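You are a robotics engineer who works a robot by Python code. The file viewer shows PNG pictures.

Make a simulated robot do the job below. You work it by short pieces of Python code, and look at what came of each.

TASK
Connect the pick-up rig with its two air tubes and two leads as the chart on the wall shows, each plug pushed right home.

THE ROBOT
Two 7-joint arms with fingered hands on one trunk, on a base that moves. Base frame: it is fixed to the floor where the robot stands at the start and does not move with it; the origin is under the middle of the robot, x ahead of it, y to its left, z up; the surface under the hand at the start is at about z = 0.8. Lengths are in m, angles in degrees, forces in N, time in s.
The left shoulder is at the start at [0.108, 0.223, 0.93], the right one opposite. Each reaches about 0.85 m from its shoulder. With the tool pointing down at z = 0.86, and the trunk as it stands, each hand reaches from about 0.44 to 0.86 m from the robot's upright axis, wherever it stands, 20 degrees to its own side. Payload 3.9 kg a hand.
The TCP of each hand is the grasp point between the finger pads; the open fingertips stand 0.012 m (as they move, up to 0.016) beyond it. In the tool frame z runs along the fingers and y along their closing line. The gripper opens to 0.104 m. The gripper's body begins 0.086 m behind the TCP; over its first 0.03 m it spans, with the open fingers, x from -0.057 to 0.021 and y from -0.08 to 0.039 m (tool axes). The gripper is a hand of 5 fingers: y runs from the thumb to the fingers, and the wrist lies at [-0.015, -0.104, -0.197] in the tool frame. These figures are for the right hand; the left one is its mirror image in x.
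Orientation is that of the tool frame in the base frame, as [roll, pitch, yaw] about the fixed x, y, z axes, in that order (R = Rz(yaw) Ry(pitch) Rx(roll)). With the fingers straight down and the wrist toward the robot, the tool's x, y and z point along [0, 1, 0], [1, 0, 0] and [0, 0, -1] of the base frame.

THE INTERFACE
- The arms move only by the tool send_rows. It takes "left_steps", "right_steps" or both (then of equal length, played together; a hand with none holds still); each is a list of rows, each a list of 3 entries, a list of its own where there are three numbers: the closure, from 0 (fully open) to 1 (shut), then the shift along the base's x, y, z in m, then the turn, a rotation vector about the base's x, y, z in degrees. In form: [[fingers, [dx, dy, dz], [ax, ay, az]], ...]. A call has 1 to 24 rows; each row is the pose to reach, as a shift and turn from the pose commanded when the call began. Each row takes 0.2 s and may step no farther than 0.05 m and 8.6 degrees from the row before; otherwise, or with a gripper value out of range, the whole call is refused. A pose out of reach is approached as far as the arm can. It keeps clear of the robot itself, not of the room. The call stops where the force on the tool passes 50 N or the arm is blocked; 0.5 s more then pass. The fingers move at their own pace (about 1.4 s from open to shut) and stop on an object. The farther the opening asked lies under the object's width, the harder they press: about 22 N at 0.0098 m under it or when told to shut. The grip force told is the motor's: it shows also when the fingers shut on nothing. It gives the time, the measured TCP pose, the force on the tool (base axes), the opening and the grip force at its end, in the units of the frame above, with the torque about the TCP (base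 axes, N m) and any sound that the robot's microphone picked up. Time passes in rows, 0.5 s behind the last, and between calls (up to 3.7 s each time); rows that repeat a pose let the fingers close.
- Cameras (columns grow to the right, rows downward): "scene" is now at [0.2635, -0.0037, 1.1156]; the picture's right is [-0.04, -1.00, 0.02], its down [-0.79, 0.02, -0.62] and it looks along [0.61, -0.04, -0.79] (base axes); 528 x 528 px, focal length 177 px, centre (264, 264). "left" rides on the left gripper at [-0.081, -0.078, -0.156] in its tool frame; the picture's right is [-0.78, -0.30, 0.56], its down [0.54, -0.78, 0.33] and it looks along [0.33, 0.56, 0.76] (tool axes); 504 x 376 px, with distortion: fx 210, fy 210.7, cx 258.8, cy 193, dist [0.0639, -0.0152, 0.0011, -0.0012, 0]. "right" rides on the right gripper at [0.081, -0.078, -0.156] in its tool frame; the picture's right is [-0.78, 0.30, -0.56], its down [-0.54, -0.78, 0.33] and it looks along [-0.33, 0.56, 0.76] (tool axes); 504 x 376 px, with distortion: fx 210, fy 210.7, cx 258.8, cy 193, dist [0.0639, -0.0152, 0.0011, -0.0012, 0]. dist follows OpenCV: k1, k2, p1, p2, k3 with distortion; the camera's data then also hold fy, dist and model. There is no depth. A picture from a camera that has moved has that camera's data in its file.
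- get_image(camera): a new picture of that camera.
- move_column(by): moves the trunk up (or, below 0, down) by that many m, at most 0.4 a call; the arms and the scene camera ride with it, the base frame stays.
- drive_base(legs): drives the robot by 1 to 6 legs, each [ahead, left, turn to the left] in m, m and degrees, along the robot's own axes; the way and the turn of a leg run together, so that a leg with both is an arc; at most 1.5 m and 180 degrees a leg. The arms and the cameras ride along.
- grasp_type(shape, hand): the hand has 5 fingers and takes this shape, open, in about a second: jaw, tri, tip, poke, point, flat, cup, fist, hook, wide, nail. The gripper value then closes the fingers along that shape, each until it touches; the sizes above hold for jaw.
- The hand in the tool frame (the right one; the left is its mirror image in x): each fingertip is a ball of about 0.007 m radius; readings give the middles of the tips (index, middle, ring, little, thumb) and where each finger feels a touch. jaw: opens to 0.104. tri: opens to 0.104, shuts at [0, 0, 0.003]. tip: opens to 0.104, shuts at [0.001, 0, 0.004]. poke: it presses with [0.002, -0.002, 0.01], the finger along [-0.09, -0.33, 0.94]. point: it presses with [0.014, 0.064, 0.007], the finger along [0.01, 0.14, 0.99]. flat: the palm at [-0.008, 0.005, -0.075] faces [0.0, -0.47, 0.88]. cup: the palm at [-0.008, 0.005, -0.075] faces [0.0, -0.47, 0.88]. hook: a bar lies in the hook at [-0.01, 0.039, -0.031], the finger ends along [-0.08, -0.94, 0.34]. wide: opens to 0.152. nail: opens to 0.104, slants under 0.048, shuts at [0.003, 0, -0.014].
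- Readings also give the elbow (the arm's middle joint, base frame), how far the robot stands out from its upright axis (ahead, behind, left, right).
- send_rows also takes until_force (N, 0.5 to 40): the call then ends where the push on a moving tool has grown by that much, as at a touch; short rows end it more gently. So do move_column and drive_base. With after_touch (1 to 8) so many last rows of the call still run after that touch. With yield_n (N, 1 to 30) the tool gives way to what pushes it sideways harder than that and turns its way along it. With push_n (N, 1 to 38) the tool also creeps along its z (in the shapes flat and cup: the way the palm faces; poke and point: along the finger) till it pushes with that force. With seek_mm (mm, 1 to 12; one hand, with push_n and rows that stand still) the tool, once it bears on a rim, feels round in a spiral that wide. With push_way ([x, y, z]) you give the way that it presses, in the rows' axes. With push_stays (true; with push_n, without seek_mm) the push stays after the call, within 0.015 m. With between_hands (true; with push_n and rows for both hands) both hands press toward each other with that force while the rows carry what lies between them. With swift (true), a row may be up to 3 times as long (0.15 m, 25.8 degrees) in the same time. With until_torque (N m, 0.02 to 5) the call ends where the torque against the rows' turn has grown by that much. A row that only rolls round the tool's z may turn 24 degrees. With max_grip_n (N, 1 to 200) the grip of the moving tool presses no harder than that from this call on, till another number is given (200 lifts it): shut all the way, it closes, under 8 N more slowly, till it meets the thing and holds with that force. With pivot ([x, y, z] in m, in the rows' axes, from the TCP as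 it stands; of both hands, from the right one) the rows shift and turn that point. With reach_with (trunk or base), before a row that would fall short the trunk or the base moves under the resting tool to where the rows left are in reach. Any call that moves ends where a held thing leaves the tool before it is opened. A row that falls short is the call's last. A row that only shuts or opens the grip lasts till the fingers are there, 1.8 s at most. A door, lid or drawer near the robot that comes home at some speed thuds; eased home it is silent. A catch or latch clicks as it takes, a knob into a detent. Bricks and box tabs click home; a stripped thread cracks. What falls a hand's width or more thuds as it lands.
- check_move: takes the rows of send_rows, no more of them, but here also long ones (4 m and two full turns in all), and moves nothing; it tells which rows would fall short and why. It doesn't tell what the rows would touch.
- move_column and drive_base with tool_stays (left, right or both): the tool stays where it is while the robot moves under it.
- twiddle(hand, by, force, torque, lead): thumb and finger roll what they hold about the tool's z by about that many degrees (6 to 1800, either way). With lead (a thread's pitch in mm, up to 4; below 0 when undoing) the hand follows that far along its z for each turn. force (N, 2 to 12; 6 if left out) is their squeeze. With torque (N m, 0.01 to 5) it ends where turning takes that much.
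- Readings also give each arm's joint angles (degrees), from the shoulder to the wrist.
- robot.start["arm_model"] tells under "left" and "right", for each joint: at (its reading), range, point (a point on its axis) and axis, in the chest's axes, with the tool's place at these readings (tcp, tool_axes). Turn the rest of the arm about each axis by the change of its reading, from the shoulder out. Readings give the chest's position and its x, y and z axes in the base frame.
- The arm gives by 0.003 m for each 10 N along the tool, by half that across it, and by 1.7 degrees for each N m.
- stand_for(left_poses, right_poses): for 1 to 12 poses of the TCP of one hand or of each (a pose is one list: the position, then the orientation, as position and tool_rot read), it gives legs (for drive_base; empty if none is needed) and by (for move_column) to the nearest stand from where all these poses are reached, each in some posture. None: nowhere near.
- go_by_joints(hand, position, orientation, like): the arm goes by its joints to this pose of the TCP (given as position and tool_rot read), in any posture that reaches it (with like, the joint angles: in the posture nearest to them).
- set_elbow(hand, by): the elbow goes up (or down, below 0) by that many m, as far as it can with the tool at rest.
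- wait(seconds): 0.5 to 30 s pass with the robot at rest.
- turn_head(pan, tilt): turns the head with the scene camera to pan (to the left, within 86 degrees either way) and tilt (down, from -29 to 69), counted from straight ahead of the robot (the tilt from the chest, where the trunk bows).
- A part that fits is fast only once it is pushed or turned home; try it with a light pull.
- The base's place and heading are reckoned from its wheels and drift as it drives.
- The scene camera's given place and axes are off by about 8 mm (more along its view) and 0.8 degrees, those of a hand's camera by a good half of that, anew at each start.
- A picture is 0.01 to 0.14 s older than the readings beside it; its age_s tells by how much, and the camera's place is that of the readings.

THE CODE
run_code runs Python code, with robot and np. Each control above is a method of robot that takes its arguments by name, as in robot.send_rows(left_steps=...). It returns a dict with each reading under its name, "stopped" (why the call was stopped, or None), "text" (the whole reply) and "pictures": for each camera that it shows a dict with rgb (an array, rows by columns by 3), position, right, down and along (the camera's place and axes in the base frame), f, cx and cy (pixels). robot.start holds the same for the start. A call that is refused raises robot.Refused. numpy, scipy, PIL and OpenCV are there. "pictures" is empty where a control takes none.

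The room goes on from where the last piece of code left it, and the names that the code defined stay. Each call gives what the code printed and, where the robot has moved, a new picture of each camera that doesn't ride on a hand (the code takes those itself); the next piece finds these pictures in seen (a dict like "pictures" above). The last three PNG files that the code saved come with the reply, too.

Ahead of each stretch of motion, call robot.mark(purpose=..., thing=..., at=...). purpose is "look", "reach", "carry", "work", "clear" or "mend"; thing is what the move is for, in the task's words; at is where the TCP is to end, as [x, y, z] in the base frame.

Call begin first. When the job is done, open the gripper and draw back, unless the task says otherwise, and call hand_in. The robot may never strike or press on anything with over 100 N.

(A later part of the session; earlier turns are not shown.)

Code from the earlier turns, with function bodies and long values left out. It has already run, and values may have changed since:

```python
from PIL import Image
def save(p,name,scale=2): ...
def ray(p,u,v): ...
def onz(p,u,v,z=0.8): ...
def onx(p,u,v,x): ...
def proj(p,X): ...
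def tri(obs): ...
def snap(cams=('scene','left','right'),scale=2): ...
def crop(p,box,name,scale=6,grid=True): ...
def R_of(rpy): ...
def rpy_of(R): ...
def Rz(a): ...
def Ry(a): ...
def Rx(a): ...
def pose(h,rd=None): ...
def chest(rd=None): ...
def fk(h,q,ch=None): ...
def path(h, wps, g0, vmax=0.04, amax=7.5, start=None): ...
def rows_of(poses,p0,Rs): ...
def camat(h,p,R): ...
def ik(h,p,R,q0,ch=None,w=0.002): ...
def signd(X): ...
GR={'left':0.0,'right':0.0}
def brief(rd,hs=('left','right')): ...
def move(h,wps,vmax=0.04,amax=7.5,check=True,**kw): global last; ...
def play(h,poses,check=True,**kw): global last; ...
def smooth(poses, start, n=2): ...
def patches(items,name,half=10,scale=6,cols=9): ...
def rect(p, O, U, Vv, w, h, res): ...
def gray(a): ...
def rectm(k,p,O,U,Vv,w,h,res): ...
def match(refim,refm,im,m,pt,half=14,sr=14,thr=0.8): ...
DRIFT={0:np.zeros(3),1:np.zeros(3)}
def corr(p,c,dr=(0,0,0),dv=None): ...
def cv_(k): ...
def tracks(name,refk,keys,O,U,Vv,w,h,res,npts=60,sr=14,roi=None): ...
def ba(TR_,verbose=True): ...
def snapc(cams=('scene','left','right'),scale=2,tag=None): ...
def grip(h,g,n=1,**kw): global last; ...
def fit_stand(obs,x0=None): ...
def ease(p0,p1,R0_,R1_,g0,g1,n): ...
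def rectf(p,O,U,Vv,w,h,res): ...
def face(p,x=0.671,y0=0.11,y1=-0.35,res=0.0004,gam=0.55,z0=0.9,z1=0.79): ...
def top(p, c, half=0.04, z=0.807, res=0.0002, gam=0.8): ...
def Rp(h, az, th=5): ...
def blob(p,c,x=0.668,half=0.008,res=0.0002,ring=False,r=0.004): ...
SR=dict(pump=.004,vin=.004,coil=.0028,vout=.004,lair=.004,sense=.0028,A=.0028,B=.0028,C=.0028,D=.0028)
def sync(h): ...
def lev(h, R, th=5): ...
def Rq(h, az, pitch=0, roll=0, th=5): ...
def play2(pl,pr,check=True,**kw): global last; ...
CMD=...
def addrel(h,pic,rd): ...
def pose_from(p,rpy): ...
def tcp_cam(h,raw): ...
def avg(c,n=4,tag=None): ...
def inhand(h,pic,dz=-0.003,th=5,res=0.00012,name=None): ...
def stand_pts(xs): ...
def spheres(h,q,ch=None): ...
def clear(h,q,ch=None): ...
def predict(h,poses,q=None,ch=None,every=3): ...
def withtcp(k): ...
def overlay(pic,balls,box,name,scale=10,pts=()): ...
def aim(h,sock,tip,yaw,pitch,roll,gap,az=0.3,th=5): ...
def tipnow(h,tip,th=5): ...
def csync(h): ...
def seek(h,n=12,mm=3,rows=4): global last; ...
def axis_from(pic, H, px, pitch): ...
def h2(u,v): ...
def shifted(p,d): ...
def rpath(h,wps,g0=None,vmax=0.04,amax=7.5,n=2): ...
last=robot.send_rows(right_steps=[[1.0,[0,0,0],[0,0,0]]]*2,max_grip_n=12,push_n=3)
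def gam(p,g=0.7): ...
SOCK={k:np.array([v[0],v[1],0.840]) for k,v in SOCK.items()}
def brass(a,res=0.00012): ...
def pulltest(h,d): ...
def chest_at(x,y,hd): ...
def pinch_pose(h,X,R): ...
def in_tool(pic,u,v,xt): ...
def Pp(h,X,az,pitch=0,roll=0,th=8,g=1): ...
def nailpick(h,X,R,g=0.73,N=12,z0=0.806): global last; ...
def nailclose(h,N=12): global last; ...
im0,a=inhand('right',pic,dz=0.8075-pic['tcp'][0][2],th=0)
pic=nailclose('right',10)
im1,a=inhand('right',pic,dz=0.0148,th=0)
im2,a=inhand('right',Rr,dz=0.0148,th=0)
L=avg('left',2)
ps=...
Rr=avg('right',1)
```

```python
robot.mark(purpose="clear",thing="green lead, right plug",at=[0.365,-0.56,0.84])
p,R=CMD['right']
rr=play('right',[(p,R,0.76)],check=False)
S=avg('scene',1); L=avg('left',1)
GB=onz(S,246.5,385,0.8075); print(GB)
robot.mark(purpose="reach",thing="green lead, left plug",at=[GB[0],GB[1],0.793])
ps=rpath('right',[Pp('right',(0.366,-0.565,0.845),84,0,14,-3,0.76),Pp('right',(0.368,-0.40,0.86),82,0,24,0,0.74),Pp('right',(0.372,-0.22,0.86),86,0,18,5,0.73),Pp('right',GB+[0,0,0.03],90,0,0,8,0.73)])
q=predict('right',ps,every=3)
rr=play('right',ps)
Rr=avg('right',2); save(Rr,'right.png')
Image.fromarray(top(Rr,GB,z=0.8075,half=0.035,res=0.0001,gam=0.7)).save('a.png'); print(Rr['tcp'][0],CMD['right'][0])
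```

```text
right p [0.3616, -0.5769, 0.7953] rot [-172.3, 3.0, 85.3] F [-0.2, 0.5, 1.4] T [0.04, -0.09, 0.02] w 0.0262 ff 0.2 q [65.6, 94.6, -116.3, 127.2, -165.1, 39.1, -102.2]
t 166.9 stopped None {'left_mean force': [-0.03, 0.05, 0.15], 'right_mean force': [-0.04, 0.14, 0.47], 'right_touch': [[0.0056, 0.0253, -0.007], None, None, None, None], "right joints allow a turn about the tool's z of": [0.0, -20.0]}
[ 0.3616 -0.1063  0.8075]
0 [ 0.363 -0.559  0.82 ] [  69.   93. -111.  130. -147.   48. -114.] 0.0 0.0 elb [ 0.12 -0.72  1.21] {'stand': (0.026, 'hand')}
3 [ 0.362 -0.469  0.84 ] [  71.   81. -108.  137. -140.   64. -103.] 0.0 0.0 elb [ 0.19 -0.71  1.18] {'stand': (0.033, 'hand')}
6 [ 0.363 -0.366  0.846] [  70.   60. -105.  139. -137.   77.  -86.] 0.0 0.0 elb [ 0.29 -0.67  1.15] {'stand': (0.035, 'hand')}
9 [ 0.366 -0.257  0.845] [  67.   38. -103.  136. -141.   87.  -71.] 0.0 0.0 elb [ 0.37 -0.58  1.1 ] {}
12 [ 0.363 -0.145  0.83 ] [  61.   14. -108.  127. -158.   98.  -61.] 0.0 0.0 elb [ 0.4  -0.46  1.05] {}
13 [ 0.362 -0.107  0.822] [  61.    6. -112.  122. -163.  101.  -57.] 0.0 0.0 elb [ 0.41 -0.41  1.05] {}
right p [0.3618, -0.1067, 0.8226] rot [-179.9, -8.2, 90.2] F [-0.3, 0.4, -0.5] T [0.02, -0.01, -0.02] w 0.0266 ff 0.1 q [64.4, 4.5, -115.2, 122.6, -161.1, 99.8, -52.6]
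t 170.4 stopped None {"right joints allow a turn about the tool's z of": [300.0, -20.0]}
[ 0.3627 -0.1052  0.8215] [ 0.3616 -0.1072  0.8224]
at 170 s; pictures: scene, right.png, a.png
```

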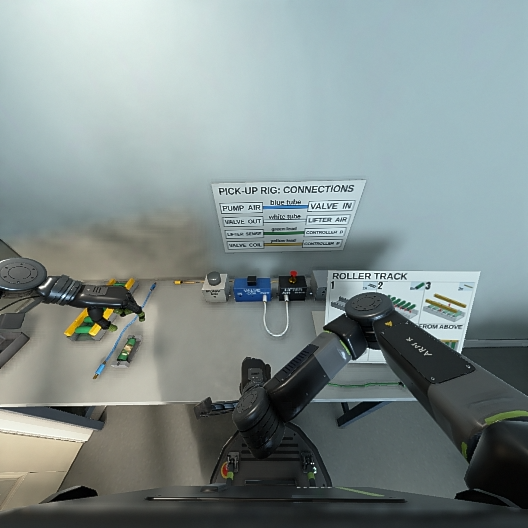

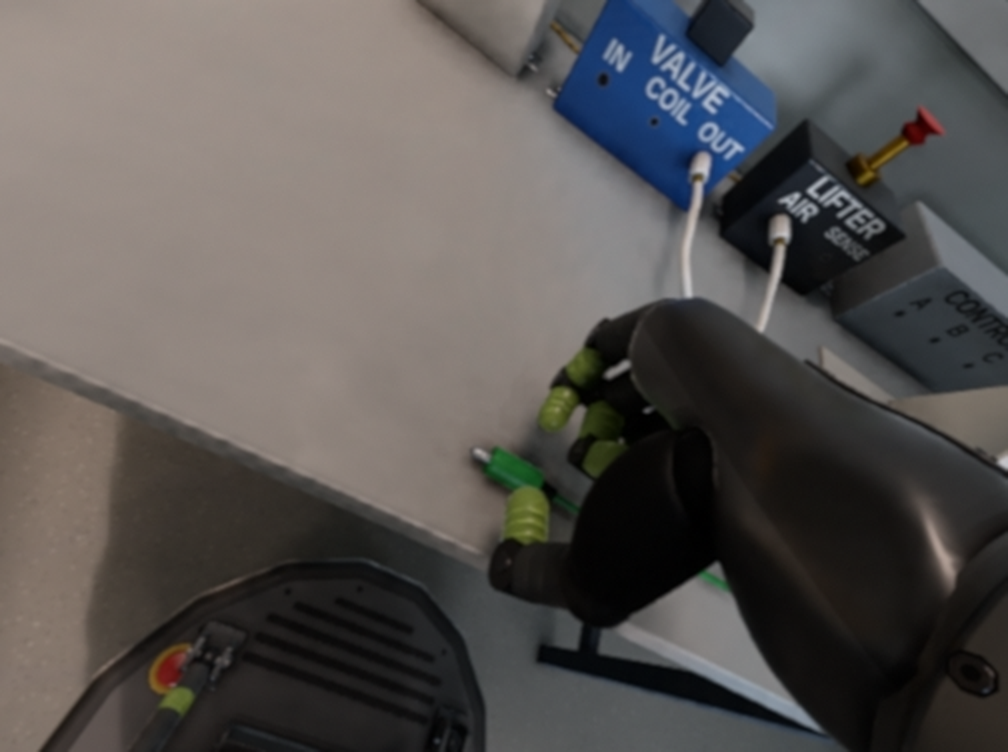

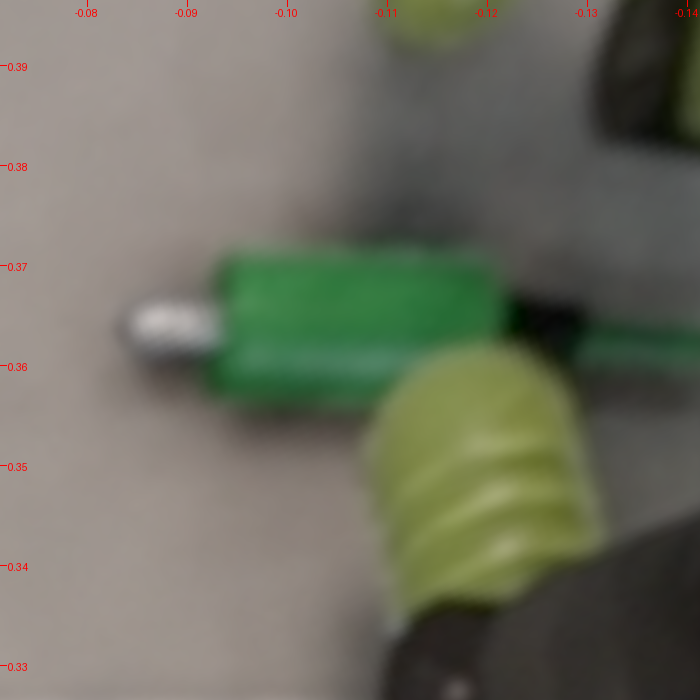

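```python
CMD['right']=Rr['tcp']
pic=nailpick('right',(0.3640,-0.1088),Rq('right',90,0,0,8))
im0,a=inhand('right',pic,dz=0.8075-pic['tcp'][0][2],th=8); print(pic['tcp'][0])
pic=nailclose('right',12); im1,a=inhand('right',pic,dz=0.0148,th=8)
Image.fromarray(np.hstack([im0,im1])).save('a.png')
a_=rpath('right',[Pp('right',(0.368,-0.109,0.83),88,0,2),Pp('right',(0.42,-0.15,0.87),55,0,8),Pp('right',(0.47,-0.22,0.885),20,0,8)],vmax=0.03)
q=predict('right',a_); st=a_[-1][:2]
b_=smooth(path('right',[Pp('right',(0.53,-0.275,0.87),0,0,8),Pp('right',(0.58,-0.297,0.85),0,0,8),Pp('right',(0.63,-0.303,0.84),0,0,8),Pp('right',(0.655,-0.303,0.84),0,0,8)],1,start=st),st)
for by in(-0.17,-0.03,0.03):
    print(by); ch=chest_at(0.12,by,-0.4); q1=q
    for f in(0.25,0.5,0.75,1): q1=ik('right',*st,q1,chest_at(0.12,-0.17+(by+0.17)*f,-0.4))[0]
    predict('right',b_,q1,ch,every=2)
```

```text
right p [0.3645, -0.113, 0.803] rot [-179.9, -7.6, 89.7] F [-0.3, 0.2, -1.0] T [-0.03, 0.0, -0.04] w 0.0266 ff 0.0 q [63.4, 5.2, -117.3, 120.6, -162.9, 97.7, -52.0]
t 171.0 stopped None {"right joints allow a turn about the tool's z of": [300.0, -20.0]}
right p [0.3617, -0.1123, 0.7939] rot [-179.9, -7.7, 89.8] F [-0.3, 0.3, 1.3] T [-0.02, -0.03, 0.0] w 0.0267 ff 0.1 q [62.5, 5.0, -118.4, 119.4, -164.1, 96.9, -51.6]
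t 172.4 stopped stopped in row 4 (right hand): the force on the tool changed by as much as was asked; the commanded pose now lies on the row's line, as far along as the tool got {'right_touch': [[0.0004, 0.0211, -0.0075], None, None, None, None], "right joints allow a turn about the tool's z of": [300.0, -20.0], 'stopped in row 4 (right hand)': "the force on the tool changed by as much as was asked; the commanded pose now lies on the row's line, as far along as the tool got"}
[ 0.3631 -0.1106  0.7928]
right p [0.3612, -0.1126, 0.7928] rot [-179.9, -7.7, 89.8] F [-1.2, -1.3, 2.6] T [0.03, -0.01, -0.03] w 0.0081 ff 12.2 q [62.5, 5.0, -118.5, 119.2, -164.2, 96.8, -51.5]
t 174.7 stopped None {'left_mean force': [-0.16, -0.35, -0.06], 'right_mean force': [-0.55, -1.16, 3.62], 'right_touch': [[0.0036, 0.0063, -0.0135], None, None, None, [0.0036, -0.007, -0.015]], "right joints allow a turn about the tool's z of": [300.0, -20.0]}
[[0.0045, 0.0101, -0.0131], [-0.0078, -0.0035, -0.0584], [-0.0258, -0.0053, -0.0641], [-0.0356, -0.0073, -0.0683], [0.0025, -0.0127, -0.0165]]
0 [ 0.369 -0.113  0.809] [  64.    6. -115.  120. -160.   97.  -52.] 0.0 0.0 elb [ 0.42 -0.41  1.06] {}
3 [ 0.398 -0.134  0.839] [  63.    9. -104.  120. -150.  106.  -44.] 0.0 0.0 elb [ 0.41 -0.42  1.06] {}
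6 [ 0.428 -0.164  0.858] [  61.   11.  -95.  118. -143.  114.  -35.] 0.0 0.0 elb [ 0.41 -0.44  1.05] {}
9 [ 0.458 -0.205  0.867] [  68.   14.  -96.  114. -130.  114.  -17.] 0.0 0.0 elb [ 0.42 -0.46  1.09] {}
10 [ 0.468 -0.218  0.87 ] [  69.   16.  -95.  112. -127.  114.  -12.] 0.0 0.0 elb [ 0.42 -0.46  1.1 ] {}
-0.17
0 [ 0.489 -0.237  0.865] [  69.   17.  -94.  109. -126.  114.  -10.] 0.0 0.0 elb [ 0.42 -0.47  1.1 ] {}
2 [ 0.531 -0.27   0.853] [  68.   20.  -91.   99. -124.  112.   -9.] 0.0 0.0 elb [ 0.42 -0.49  1.09] {'stand': (0.021, 'hand')}
4 [ 0.579 -0.292  0.837] [  69.   20.  -92.   89. -126.  106.  -17.] 0.0 0.0 elb [ 0.42 -0.49  1.1 ] {'stand': (0.026, 'hand')}
6 [ 0.629 -0.3    0.827] [  71.   17.  -92.   76. -127.  100.  -26.] 0.0 0.0 elb [ 0.43 -0.47  1.1 ] {'stand': (0.002, 'fore'), 'lifter': (0.026, 'hand'), 'ctrl': (0.037, 'hand')}
7 [ 0.654 -0.301  0.825] [  71.   14.  -92.   68. -127.   97.  -30.] 0.0 0.0 elb [ 0.43 -0.46  1.11] {'stand': (-0.009, 'fore'), 'lifter': (0.001, 'hand'), 'cup': (0.024, 'hand'), 'ctrl': (0.016, 'hand')}
-0.03
0 [ 0.489 -0.237  0.865] [  72.   43.  -97.  121. -130.  105.  -20.] 0.0 0.0 elb [ 0.37 -0.46  1.13] {}
2 [ 0.531 -0.27   0.853] [  71.   43.  -94.  109. -127.  103.  -18.] 0.0 0.0 elb [ 0.36 -0.46  1.13] {'stand': (0.021, 'hand')}
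4 [ 0.579 -0.292  0.837] [  71.   41.  -95.   98. -128.   97.  -26.] 0.0 0.0 elb [ 0.37 -0.45  1.13] {'stand': (0.026, 'hand')}
6 [ 0.629 -0.3    0.827] [  72.   36.  -94.   84. -127.   92.  -34.] 0.0 0.0 elb [ 0.39 -0.43  1.12] {'stand': (0.02, 'fore'), 'lifter': (0.026, 'hand'), 'ctrl': (0.037, 'hand')}
7 [ 0.654 -0.301  0.825] [  72.   33.  -94.   77. -127.   90.  -37.] 0.0 0.0 elb [ 0.4  -0.42  1.12] {'stand': (0.014, 'fore'), 'lifter': (0.001, 'hand'), 'cup': (0.024, 'hand'), 'ctrl': (0.016, 'hand')}
0.03
0 [ 0.489 -0.237  0.865] [  73.   54.  -99.  123. -132.   99.  -27.] 0.0 0.0 elb [ 0.32 -0.45  1.15] {}
2 [ 0.531 -0.27   0.853] [  72.   52.  -96.  110. -128.   98.  -24.] 0.0 0.0 elb [ 0.33 -0.44  1.14] {'stand': (0.021, 'hand')}
4 [ 0.579 -0.292  0.837] [  72.   49.  -96.   98. -128.   92.  -32.] 0.0 0.0 elb [ 0.34 -0.43  1.14] {'stand': (0.026, 'hand')}
6 [ 0.629 -0.3    0.827] [  73.   43.  -95.   84. -127.   87.  -39.] 0.0 0.0 elb [ 0.37 -0.4   1.13] {'stand': (0.031, 'fore'), 'lifter': (0.026, 'hand'), 'ctrl': (0.037, 'hand')}
7 [ 0.654 -0.301  0.825] [  73.   40.  -95.   77. -127.   86.  -42.] 0.0 0.0 elb [ 0.38 -0.39  1.13] {'stand': (0.026, 'fore'), 'lifter': (0.001, 'hand'), 'cup': (0.024, 'hand'), 'ctrl': (0.016, 'hand')}
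at 175 s; pictures: scene, a.png
```

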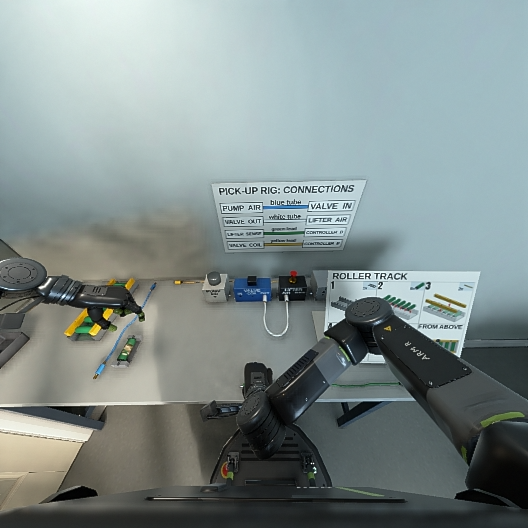

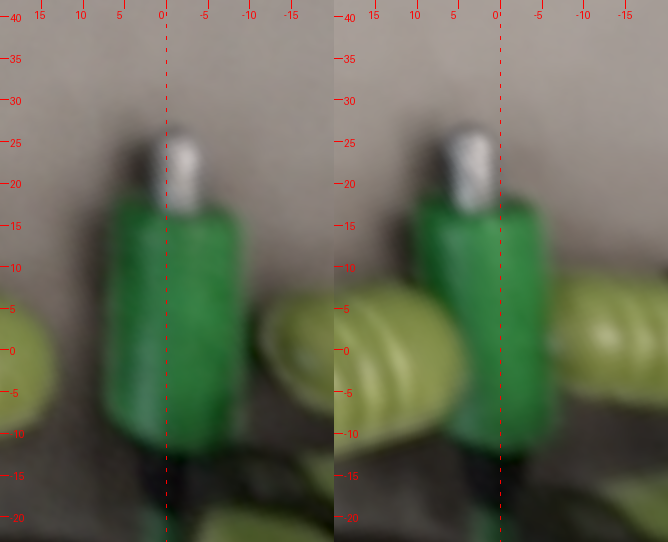

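```python
robot.mark(purpose="carry",thing="green lead, first plug to LIFTER SENSE",at=[0.63,-0.303,0.826])
rr=play('right',a_)
if rr and not rr['stopped']:
    last=robot.drive_base(legs=[[0,0.2,0]],tool_stays='both'); brief(last); print(last['robot x, y, heading'],last['right_elbow'])
    CUR=4; DRIFT[4]=DRIFT[3].copy(); csync('left'); csync('right')
Rr=avg('right',2); im1,a=inhand('right',Rr,dz=0.0148,th=8,name='a.png'); save(Rr,'right.png')
L=avg('left',2); save(L,'left.png')
```

```text
right p [0.4695, -0.2196, 0.8724] rot [-171.7, -8.1, 18.8] F [0.6, -0.1, -0.4] T [0.02, -0.04, 0.02] w 0.0077 ff 12.0 q [83.6, 13.1, -108.7, 113.4, -115.2, 102.5, -3.3]
t 177.4 stopped None {'right_touch': [[0.0041, 0.0064, -0.0137], None, None, None, [0.0045, -0.0078, -0.0155]], "right joints allow a turn about the tool's z of": [220.0, -70.0]}
left p [0.4684, 0.2142, 0.9796] rot [-179.9, 4.7, 24.8] F [-0.2, 0.0, 0.6] T [0.02, -0.01, 0.0] w 0.0512 ff 0.1 q [82.1, 71.8, -88.0, 124.9, 97.5, -51.3, -14.8]
right p [0.4686, -0.2235, 0.8716] rot [-171.8, -8.1, 18.7] F [-0.6, 1.1, -0.7] T [-0.01, 0.0, 0.0] w 0.0071 ff 12.0 q [89.7, 50.2, -119.6, 129.5, -129.8, 91.2, -20.1]
t 182.5 stopped None {'right_touch': [[0.0036, 0.0044, -0.0144], None, None, None, [0.0031, -0.0089, -0.0145]]}
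[0.1196, 0.0273, -0.7] [0.3522, -0.4403, 1.2024]
at 182 s; pictures: scene, a.png, right.png, left.png
```

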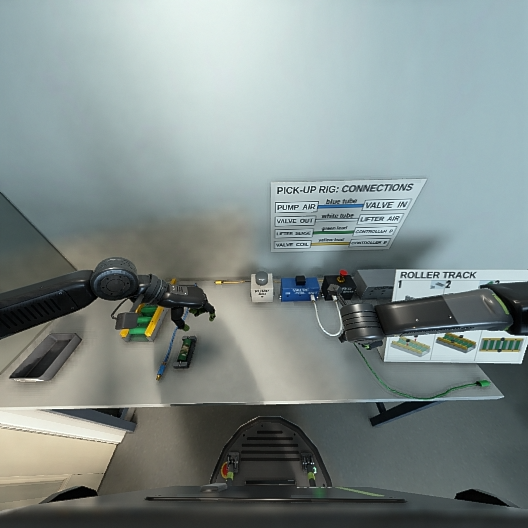

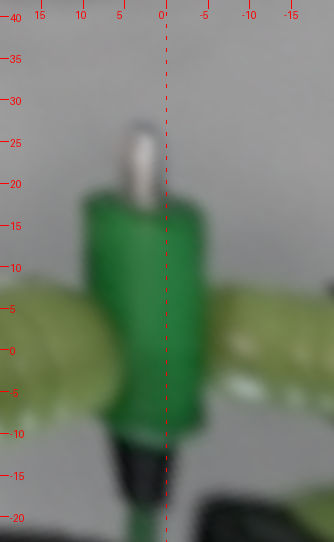

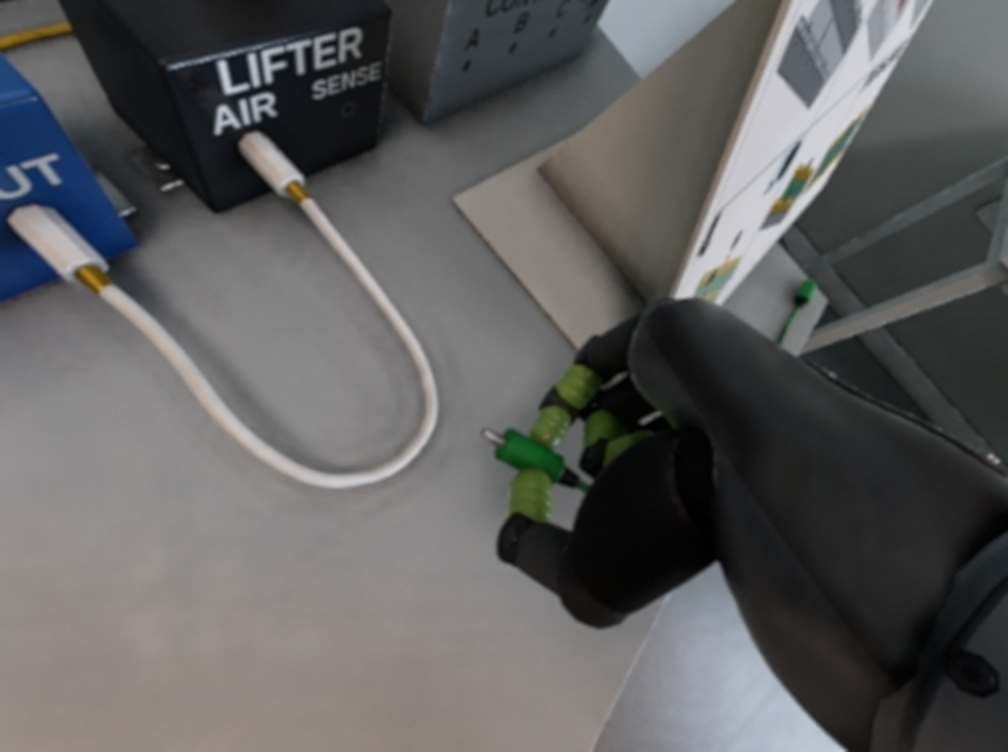

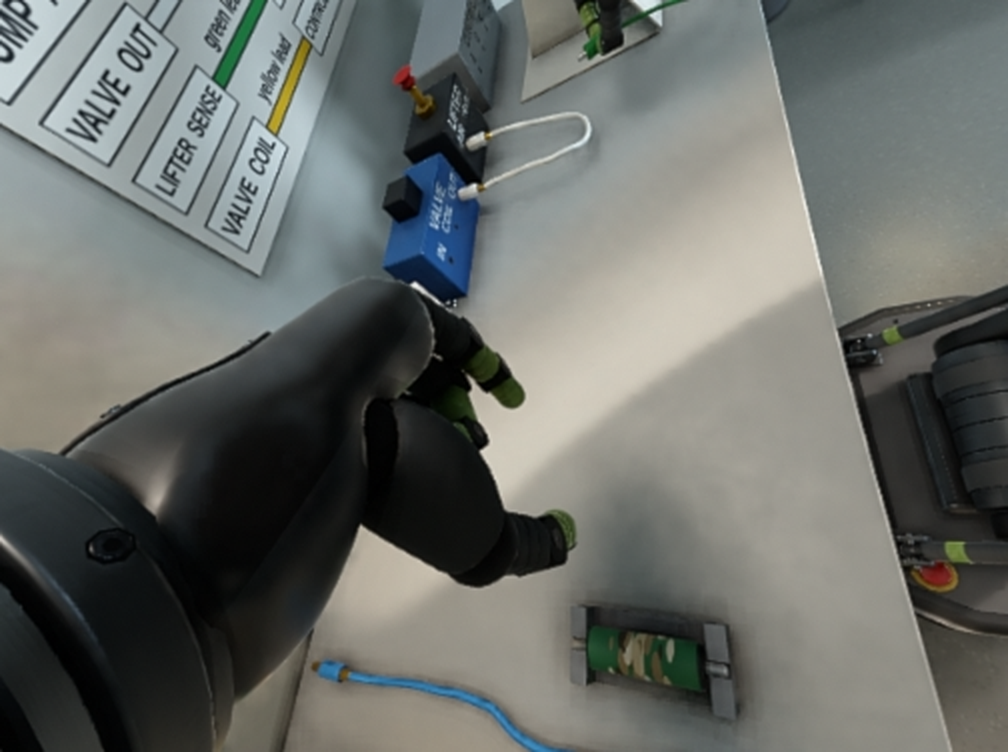

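```python
ps=avg('scene',4); pl=avg('left',4); pr=avg('right',4)
save(ps,'s.png',2); save(pl,'l.png',2); save(pr,'r.png',2)
```

```text
at 182 s; pictures: s.png, l.png, r.png
```

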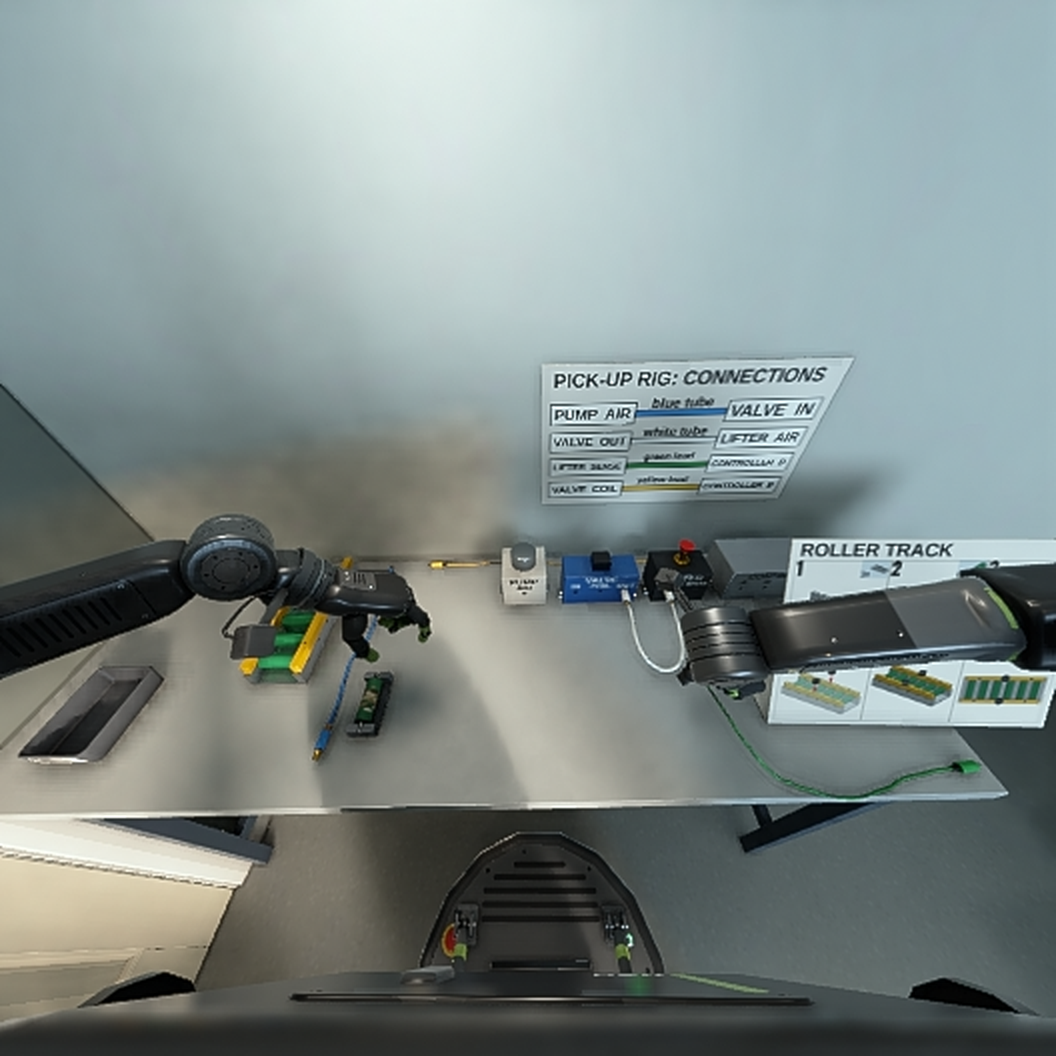

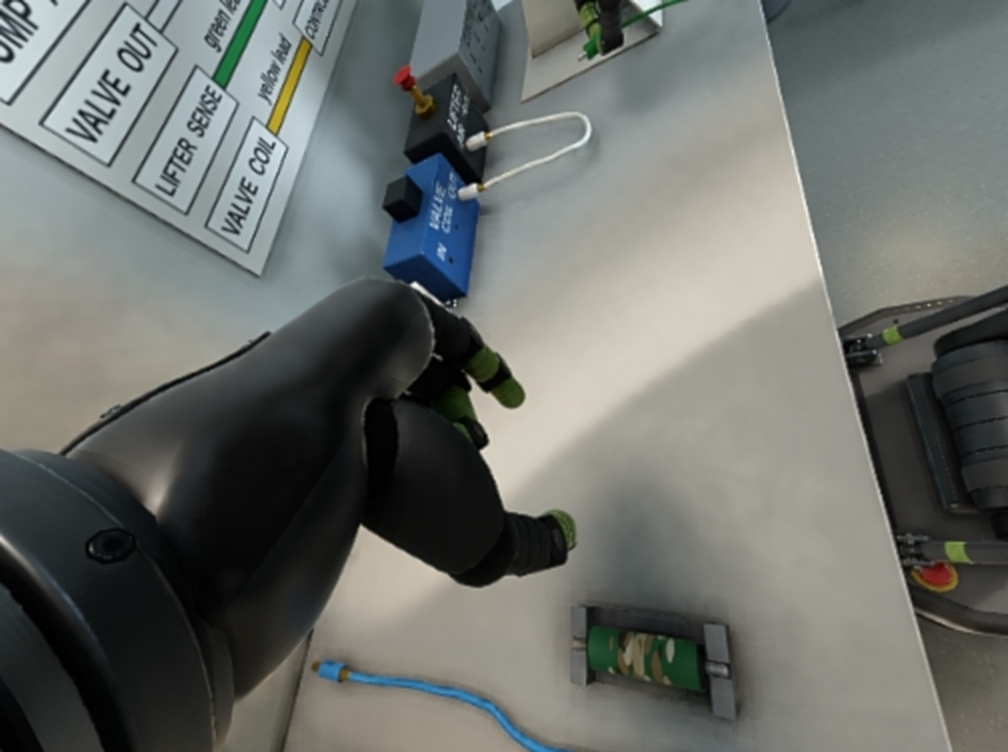

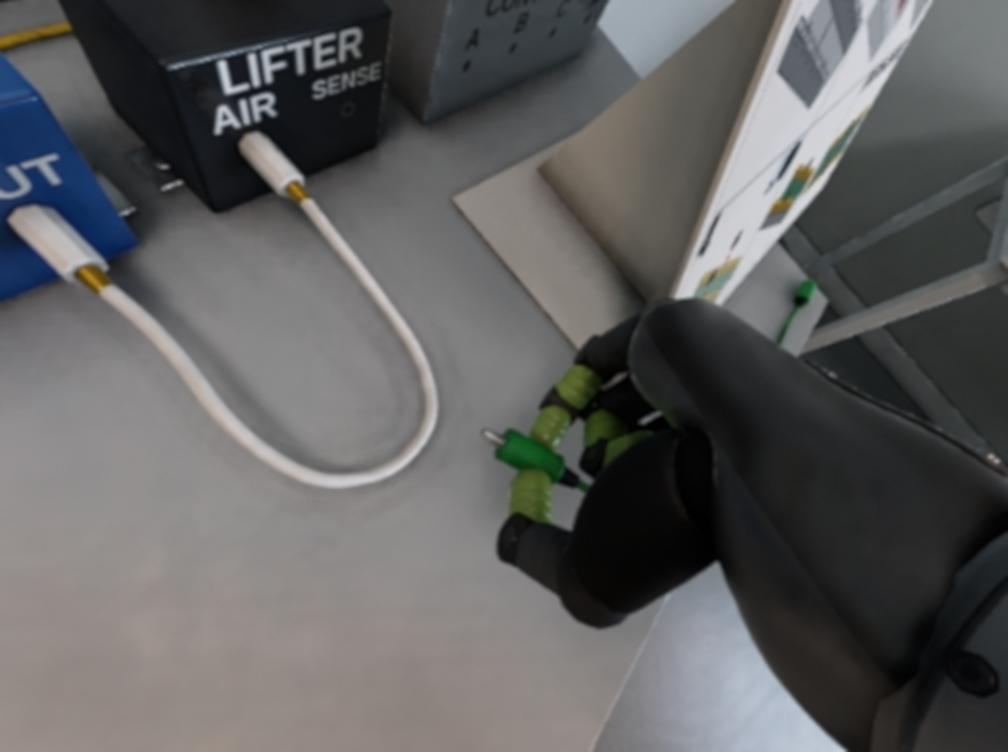

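```python
pl=avg('left',8); pr=avg('right',8)
print(proj(pr,SOCK['sense']),proj(pr,SOCK['A']),proj(pr,SOCK['B']))
for n in('sense','A','B','C'):
    X,mx=blob(pr,SOCK[n][1:],x=SOCK[n][0],r=SR[n],ring=(n=='sense')); print(n,X.round(4),round(mx,2))
crop(pr,(232,205,302,255),'a.png',12)
crop(pl,(280,5,330,40),'b.png',16)
crop(pr,(110,35,200,110),'c.png',10)
p,R=pr['tcp']; print(p,R)
```

```text
[[170.8452  54.4435]] [[230.5172  32.5793]] [[253.6994  23.776 ]]
sense [ 0.6697 -0.3031  0.839 ] 0.84
A [ 0.6706 -0.3996  0.8386] 0.67
B [ 0.671  -0.4486  0.839 ] 0.65
C [ 0.6714 -0.4972  0.8386] 0.62
[ 0.469  -0.2232  0.8719] [[ 0.9372  0.3385  0.0841]
 [ 0.3202 -0.9306  0.1774]
 [ 0.1383 -0.1394 -0.9805]]
at 182 s; pictures: a.png, b.png, c.png
```

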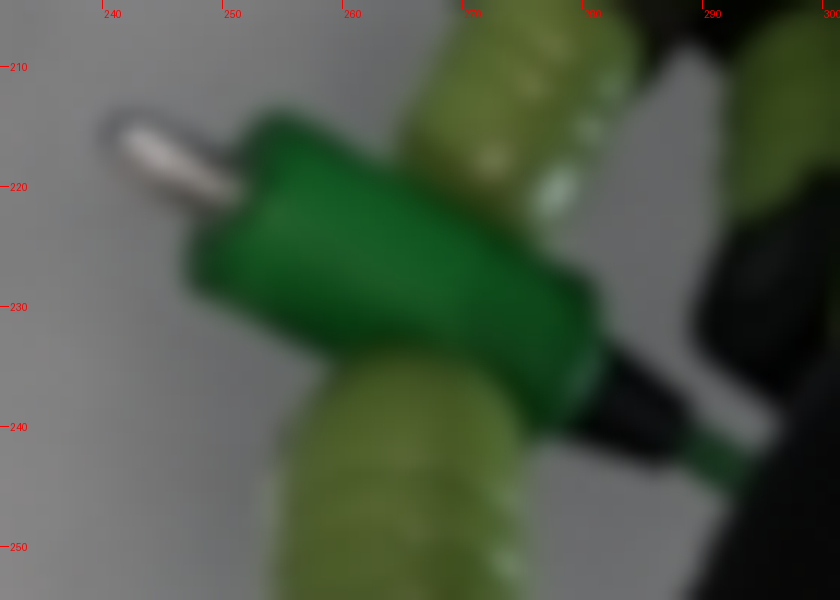

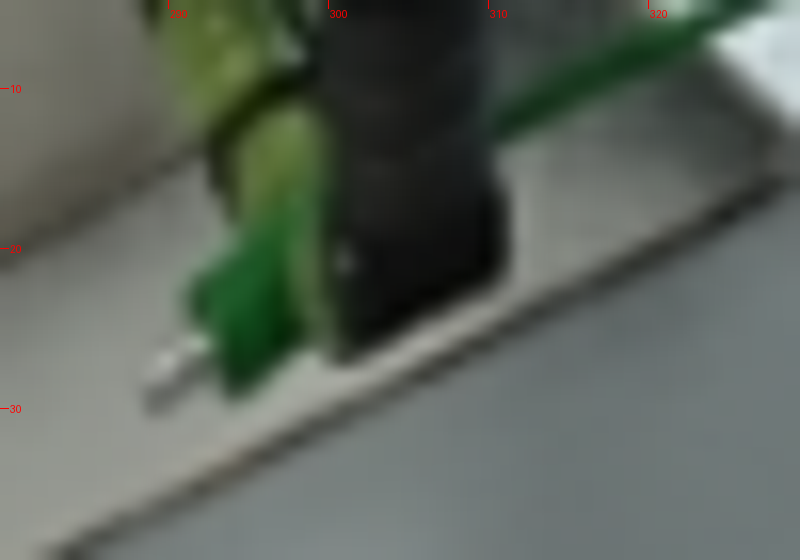

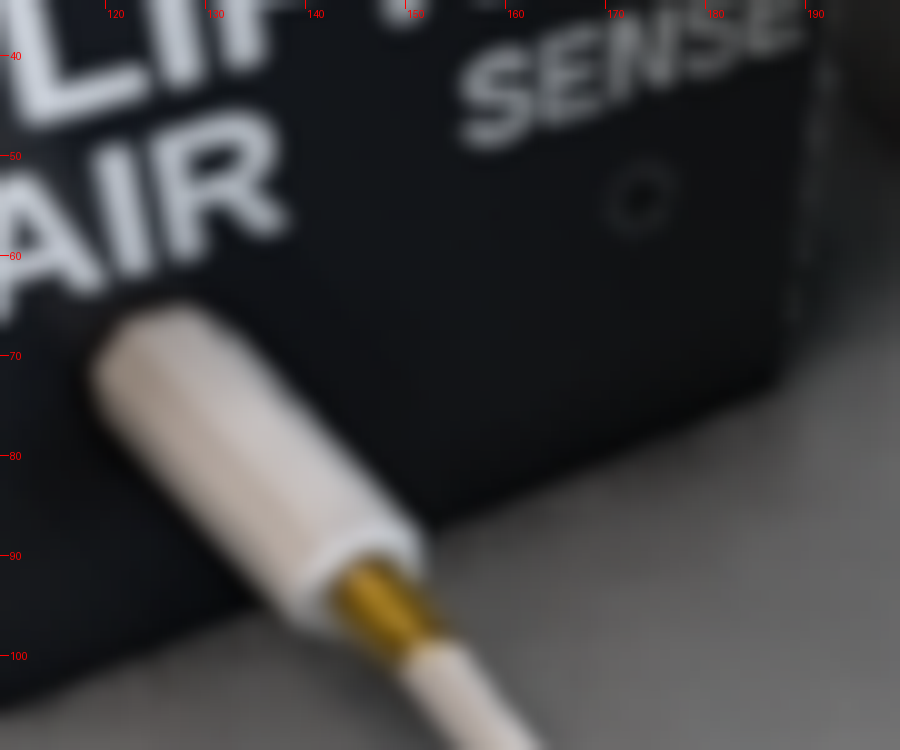

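```python
p,R=pr['tcp']; F=lev('right',R,8)
for nm,o in (('tip',[(pr,241.0,215.8),(pl,288.5,29.2)]),('front',[(pr,251,221.6),(pl,293,25.6)])):
    X,e=tri(o); print(nm,X.round(4),e,(F.T@(X-p)).round(4))
# cord direction
for dz in (0.012,0.0148,0.017):
    for nm,uv in(('tip',(241,215.8)),('fer',(288,241))):
        o,d=ray(pr,*uv); t=((p+F@[0,0,dz]-o)@F[:,2])/(d@F[:,2]); print(dz,nm,(F.T@(o+d*t-p)).round(4))
wps=[Pp('right',(0.53,-0.275,0.87),0,0,8),Pp('right',(0.58,-0.297,0.85),0,0,8)]
ps_=rpath('right',wps,vmax=0.03)
q=predict('right',ps_,every=1)
sk=np.array([0.6697,-0.303,0.839])
for roll in (0,8,14):
  for gap in (0.03,0.012,-0.01):
    a,B=aim('right',sk,[0.027,0.003,0.0148],1,0,roll,gap,th=8); print(roll,gap); predict('right',[(a,B,1)],q=q)
```

```text
tip [ 0.4927 -0.2136  0.887 ] [0.001, 0.001] [0.0255 0.003  0.0147]
front [ 0.4835 -0.2167  0.8869] [0.0013, 0.0013] [0.0158 0.0032 0.0147]
0.012 tip [0.0259 0.0017 0.012 ]
0.012 fer [-0.02    0.0014  0.012 ]
0.0148 tip [0.0266 0.0031 0.0148]
0.0148 fer [-0.0184  0.0029  0.0148]
0.017 tip [0.0271 0.0042 0.017 ]
0.017 fer [-0.0172  0.004   0.017 ]
0 [ 0.489 -0.24   0.866] [  89.   50. -118.  123. -127.   90.  -19.] 0.0 0.0 elb [ 0.35 -0.44  1.2 ] {}
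1 [ 0.509 -0.256  0.86 ] [  89.   50. -117.  117. -124.   90.  -19.] 0.0 0.0 elb [ 0.35 -0.44  1.2 ] {'stand': (0.032, 'hand')}
2 [ 0.531 -0.271  0.853] [  88.   48. -116.  111. -121.   89.  -18.] 0.0 0.0 elb [ 0.36 -0.43  1.19] {'stand': (0.02, 'hand')}
3 [ 0.554 -0.284  0.845] [  87.   48. -116.  105. -121.   86.  -22.] 0.0 0.0 elb [ 0.36 -0.43  1.19] {'stand': (0.015, 'hand')}
4 [ 0.579 -0.295  0.835] [  86.   46. -116.   98. -120.   83.  -26.] 0.0 0.0 elb [ 0.36 -0.42  1.19] {'stand': (0.024, 'hand')}
0 0.03
0 [ 0.613 -0.306  0.824] [  84.   38. -117.   87. -122.   86.  -27.] 0.0 0.0 elb [ 0.39 -0.39  1.18] {'lifter': (0.041, 'hand')}
0 0.012
0 [ 0.631 -0.306  0.824] [  84.   36. -117.   82. -121.   85.  -30.] 0.0 0.0 elb [ 0.4  -0.38  1.17] {'lifter': (0.023, 'hand'), 'ctrl': (0.037, 'hand')}
0 -0.01
0 [ 0.653 -0.306  0.824] [  84.   33. -116.   76. -120.   84.  -33.] 0.0 0.0 elb [ 0.41 -0.36  1.17] {'stand': (0.041, 'fore'), 'lifter': (0.001, 'hand'), 'cup': (0.025, 'hand'), 'ctrl': (0.02, 'hand')}
8 0.03
0 [ 0.613 -0.304  0.824] [  85.   42. -115.   88. -119.   80.  -31.] 0.0 0.0 elb [ 0.38 -0.41  1.18] {'stand': (0.036, 'fore'), 'lifter': (0.041, 'hand')}
8 0.012
0 [ 0.631 -0.304  0.824] [  84.   40. -114.   83. -117.   79.  -33.] 0.0 0.0 elb [ 0.39 -0.4   1.18] {'stand': (0.03, 'fore'), 'lifter': (0.023, 'hand'), 'ctrl': (0.034, 'hand')}
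8 -0.01
0 [ 0.653 -0.304  0.824] [  84.   37. -113.   77. -116.   78.  -37.] 0.0 0.0 elb [ 0.39 -0.38  1.17] {'stand': (0.026, 'fore'), 'lifter': (0.001, 'hand'), 'cup': (0.025, 'hand'), 'ctrl': (0.015, 'hand')}
14 0.03
0 [ 0.613 -0.302  0.824] [  84.   45. -113.   88. -116.   76.  -34.] 0.0 0.0 elb [ 0.37 -0.42  1.18] {'stand': (0.025, 'fore'), 'lifter': (0.041, 'hand')}
14 0.012
0 [ 0.631 -0.302  0.824] [  84.   43. -112.   83. -114.   75.  -36.] 0.0 0.0 elb [ 0.38 -0.41  1.18] {'stand': (0.019, 'fore'), 'lifter': (0.024, 'hand'), 'ctrl': (0.033, 'hand')}
14 -0.01
0 [ 0.653 -0.302  0.824] [  83.   40. -111.   77. -113.   74.  -40.] 0.0 0.0 elb [ 0.39 -0.4   1.17] {'stand': (0.012, 'fore'), 'lifter': (0.002, 'hand'), 'cup': (0.025, 'hand'), 'ctrl': (0.013, 'hand')}
at 182 s; pictures: none, as the robot has not moved
```

```python
tipG=np.array([0.0262,0.003,0.0147])
sk=np.array([0.6697,-0.303,0.8392])
a,B=aim('right',sk,tipG,0.3,0,5,0.018,th=8)
wps=[Pp('right',(0.535,-0.268,0.870),3,0,6),Pp('right',(0.588,-0.298,0.850),0,0,5),(a,B,1)]
ps_=rpath('right',wps,vmax=0.025)
q=predict('right',ps_,every=1)
robot.mark(purpose='carry',thing='green lead plug to LIFTER SENSE',at=list(map(float,a)))
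csync('right')
ps_=rpath('right',wps,vmax=0.025)
play('right',ps_)
pl=avg('left',8); pr=avg('right',8)
save(pr,'r.png',2); save(pl,'l.png',2)
u,v=proj(pr,sk)[0]; crop(pr,(int(u)-25,int(v)-25,int(u)+55,int(v)+45),'a.png',12)
```

```text
0 [ 0.485 -0.234  0.868] [  89.   49. -119.  125. -128.   91.  -20.] 0.0 0.0 elb [ 0.35 -0.44  1.2 ] {}
1 [ 0.502 -0.245  0.863] [  89.   49. -118.  120. -126.   91.  -20.] 0.0 0.0 elb [ 0.35 -0.43  1.2 ] {'stand': (0.042, 'hand')}
2 [ 0.518 -0.256  0.859] [  88.   48. -117.  116. -124.   90.  -19.] 0.0 0.0 elb [ 0.36 -0.43  1.2 ] {'stand': (0.033, 'hand')}
3 [ 0.535 -0.266  0.854] [  88.   47. -117.  110. -122.   90.  -19.] 0.0 0.0 elb [ 0.36 -0.42  1.19] {'stand': (0.024, 'hand')}
4 [ 0.552 -0.276  0.848] [  87.   46. -116.  106. -122.   88.  -21.] 0.0 0.0 elb [ 0.37 -0.42  1.19] {'stand': (0.018, 'hand')}
5 [ 0.569 -0.286  0.842] [  87.   45. -116.  101. -121.   87.  -23.] 0.0 0.0 elb [ 0.37 -0.42  1.19] {'stand': (0.025, 'hand')}
6 [ 0.588 -0.294  0.835] [  86.   43. -116.   96. -121.   85.  -26.] 0.0 0.0 elb [ 0.38 -0.41  1.18] {'stand': (0.033, 'hand')}
7 [ 0.606 -0.3    0.83 ] [  85.   42. -116.   90. -120.   83.  -29.] 0.0 0.0 elb [ 0.38 -0.4   1.18] {}
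8 [ 0.625 -0.305  0.824] [  84.   40. -115.   85. -120.   81.  -32.] 0.0 0.0 elb [ 0.39 -0.39  1.18] {'stand': (0.037, 'fore'), 'lifter': (0.029, 'hand'), 'ctrl': (0.039, 'hand')}
right p [0.6253, -0.3056, 0.8231] rot [-174.9, -7.8, -0.5] F [-0.2, -0.1, 0.1] T [0.01, 0.01, -0.02] w 0.007 ff 12.2 q [83.8, 40.3, -114.3, 85.7, -120.5, 82.0, -31.5]
t 185.4 stopped None {'right_touch': [[0.0038, 0.0044, -0.0136], None, None, None, [0.0039, -0.0084, -0.0137]], "right joints allow a turn about the tool's z of": [230.0, -140.0]}
at 185 s; pictures: scene, r.png, l.png, a.png
```

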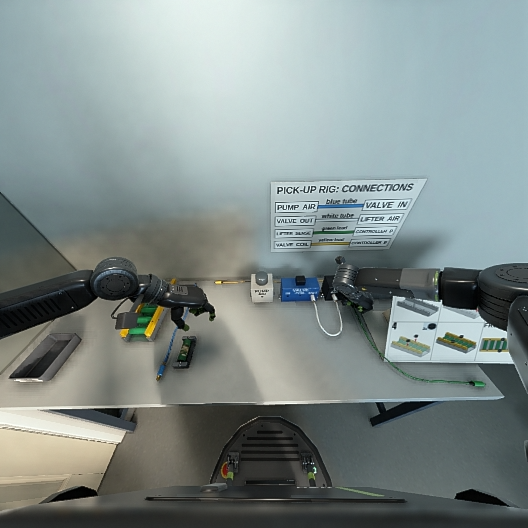

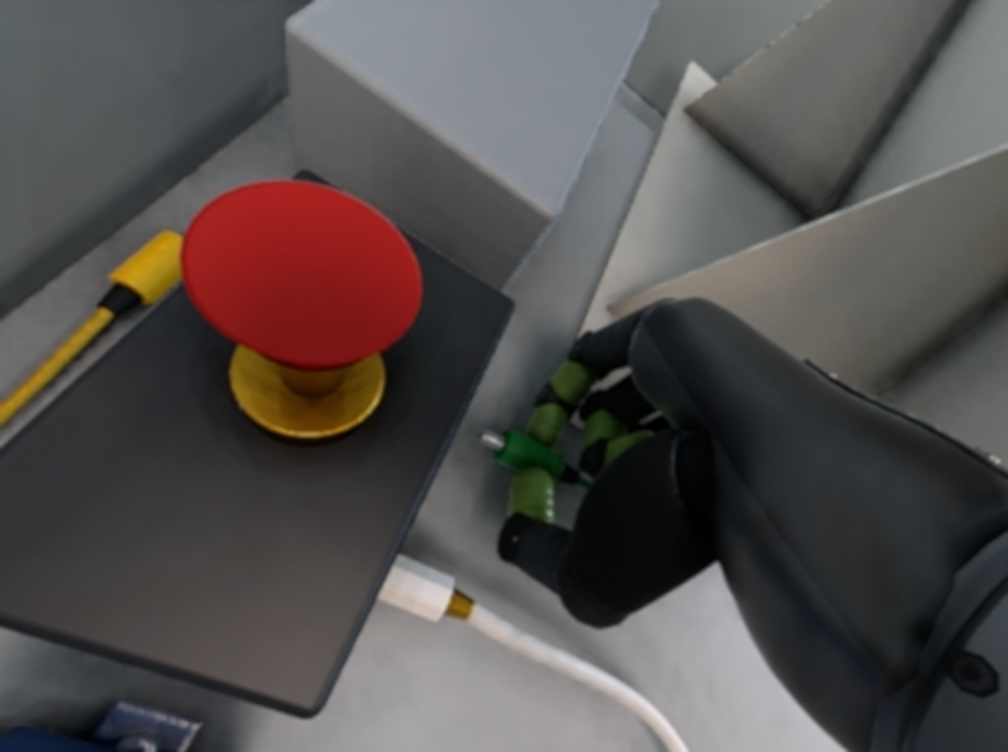

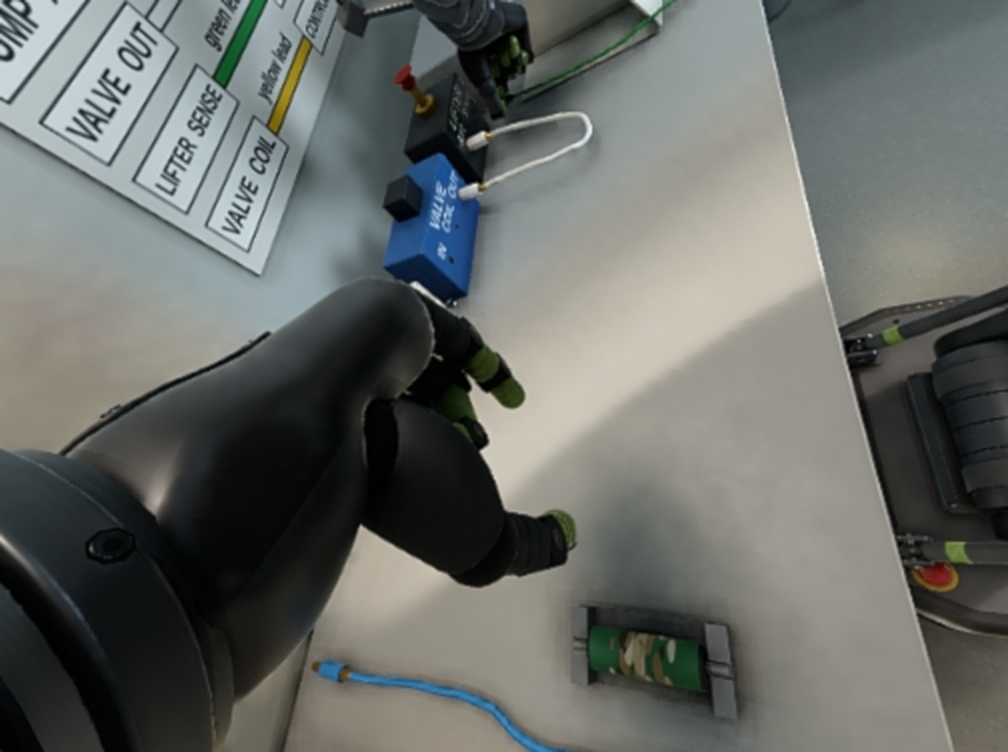

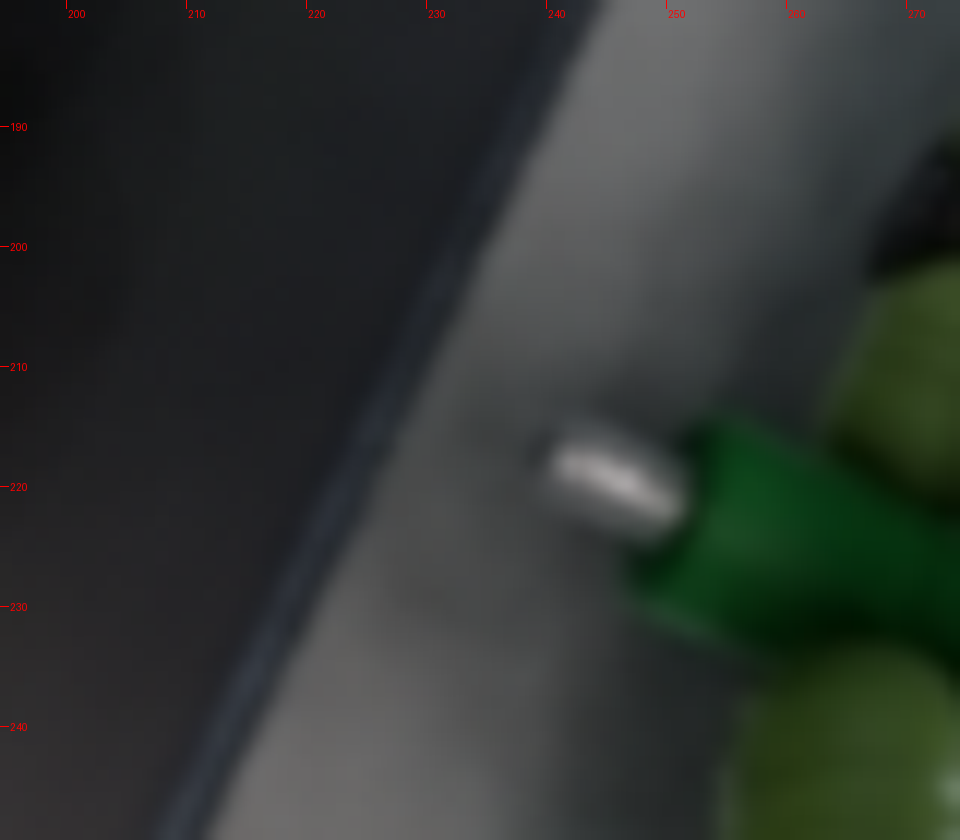

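```python
Image.fromarray(top(pr,(0.655,-0.275),half=0.05,z=0.840,res=0.00012)).save('a.png')
crop(pl,(225,35,275,85),'b.png',16)
crop(pr,(232,205,302,255),'c.png',12)
p,R=pr['tcp']; F=lev('right',R,8); print(p,rpy_of(F))
print('tip',p+F@tipG, proj(pl,p+F@tipG), proj(pl,sk), proj(pr,p+F@tipG))
print('corners',onz(pr,256.5,150.5,0.884),onz(pr,157.5,358.5,0.884))
```

```text
[ 0.6253 -0.3059  0.8227] [4.96   0.0782 0.2386]
tip [ 0.6515 -0.3041  0.8376] [[241.2808  55.3683]] [[235.4531  58.0608]] [[241.4147 215.9144]]
corners [ 0.6702 -0.329   0.884 ] [ 0.6688 -0.2208  0.884 ]
at 185 s; pictures: a.png, b.png, c.png
```

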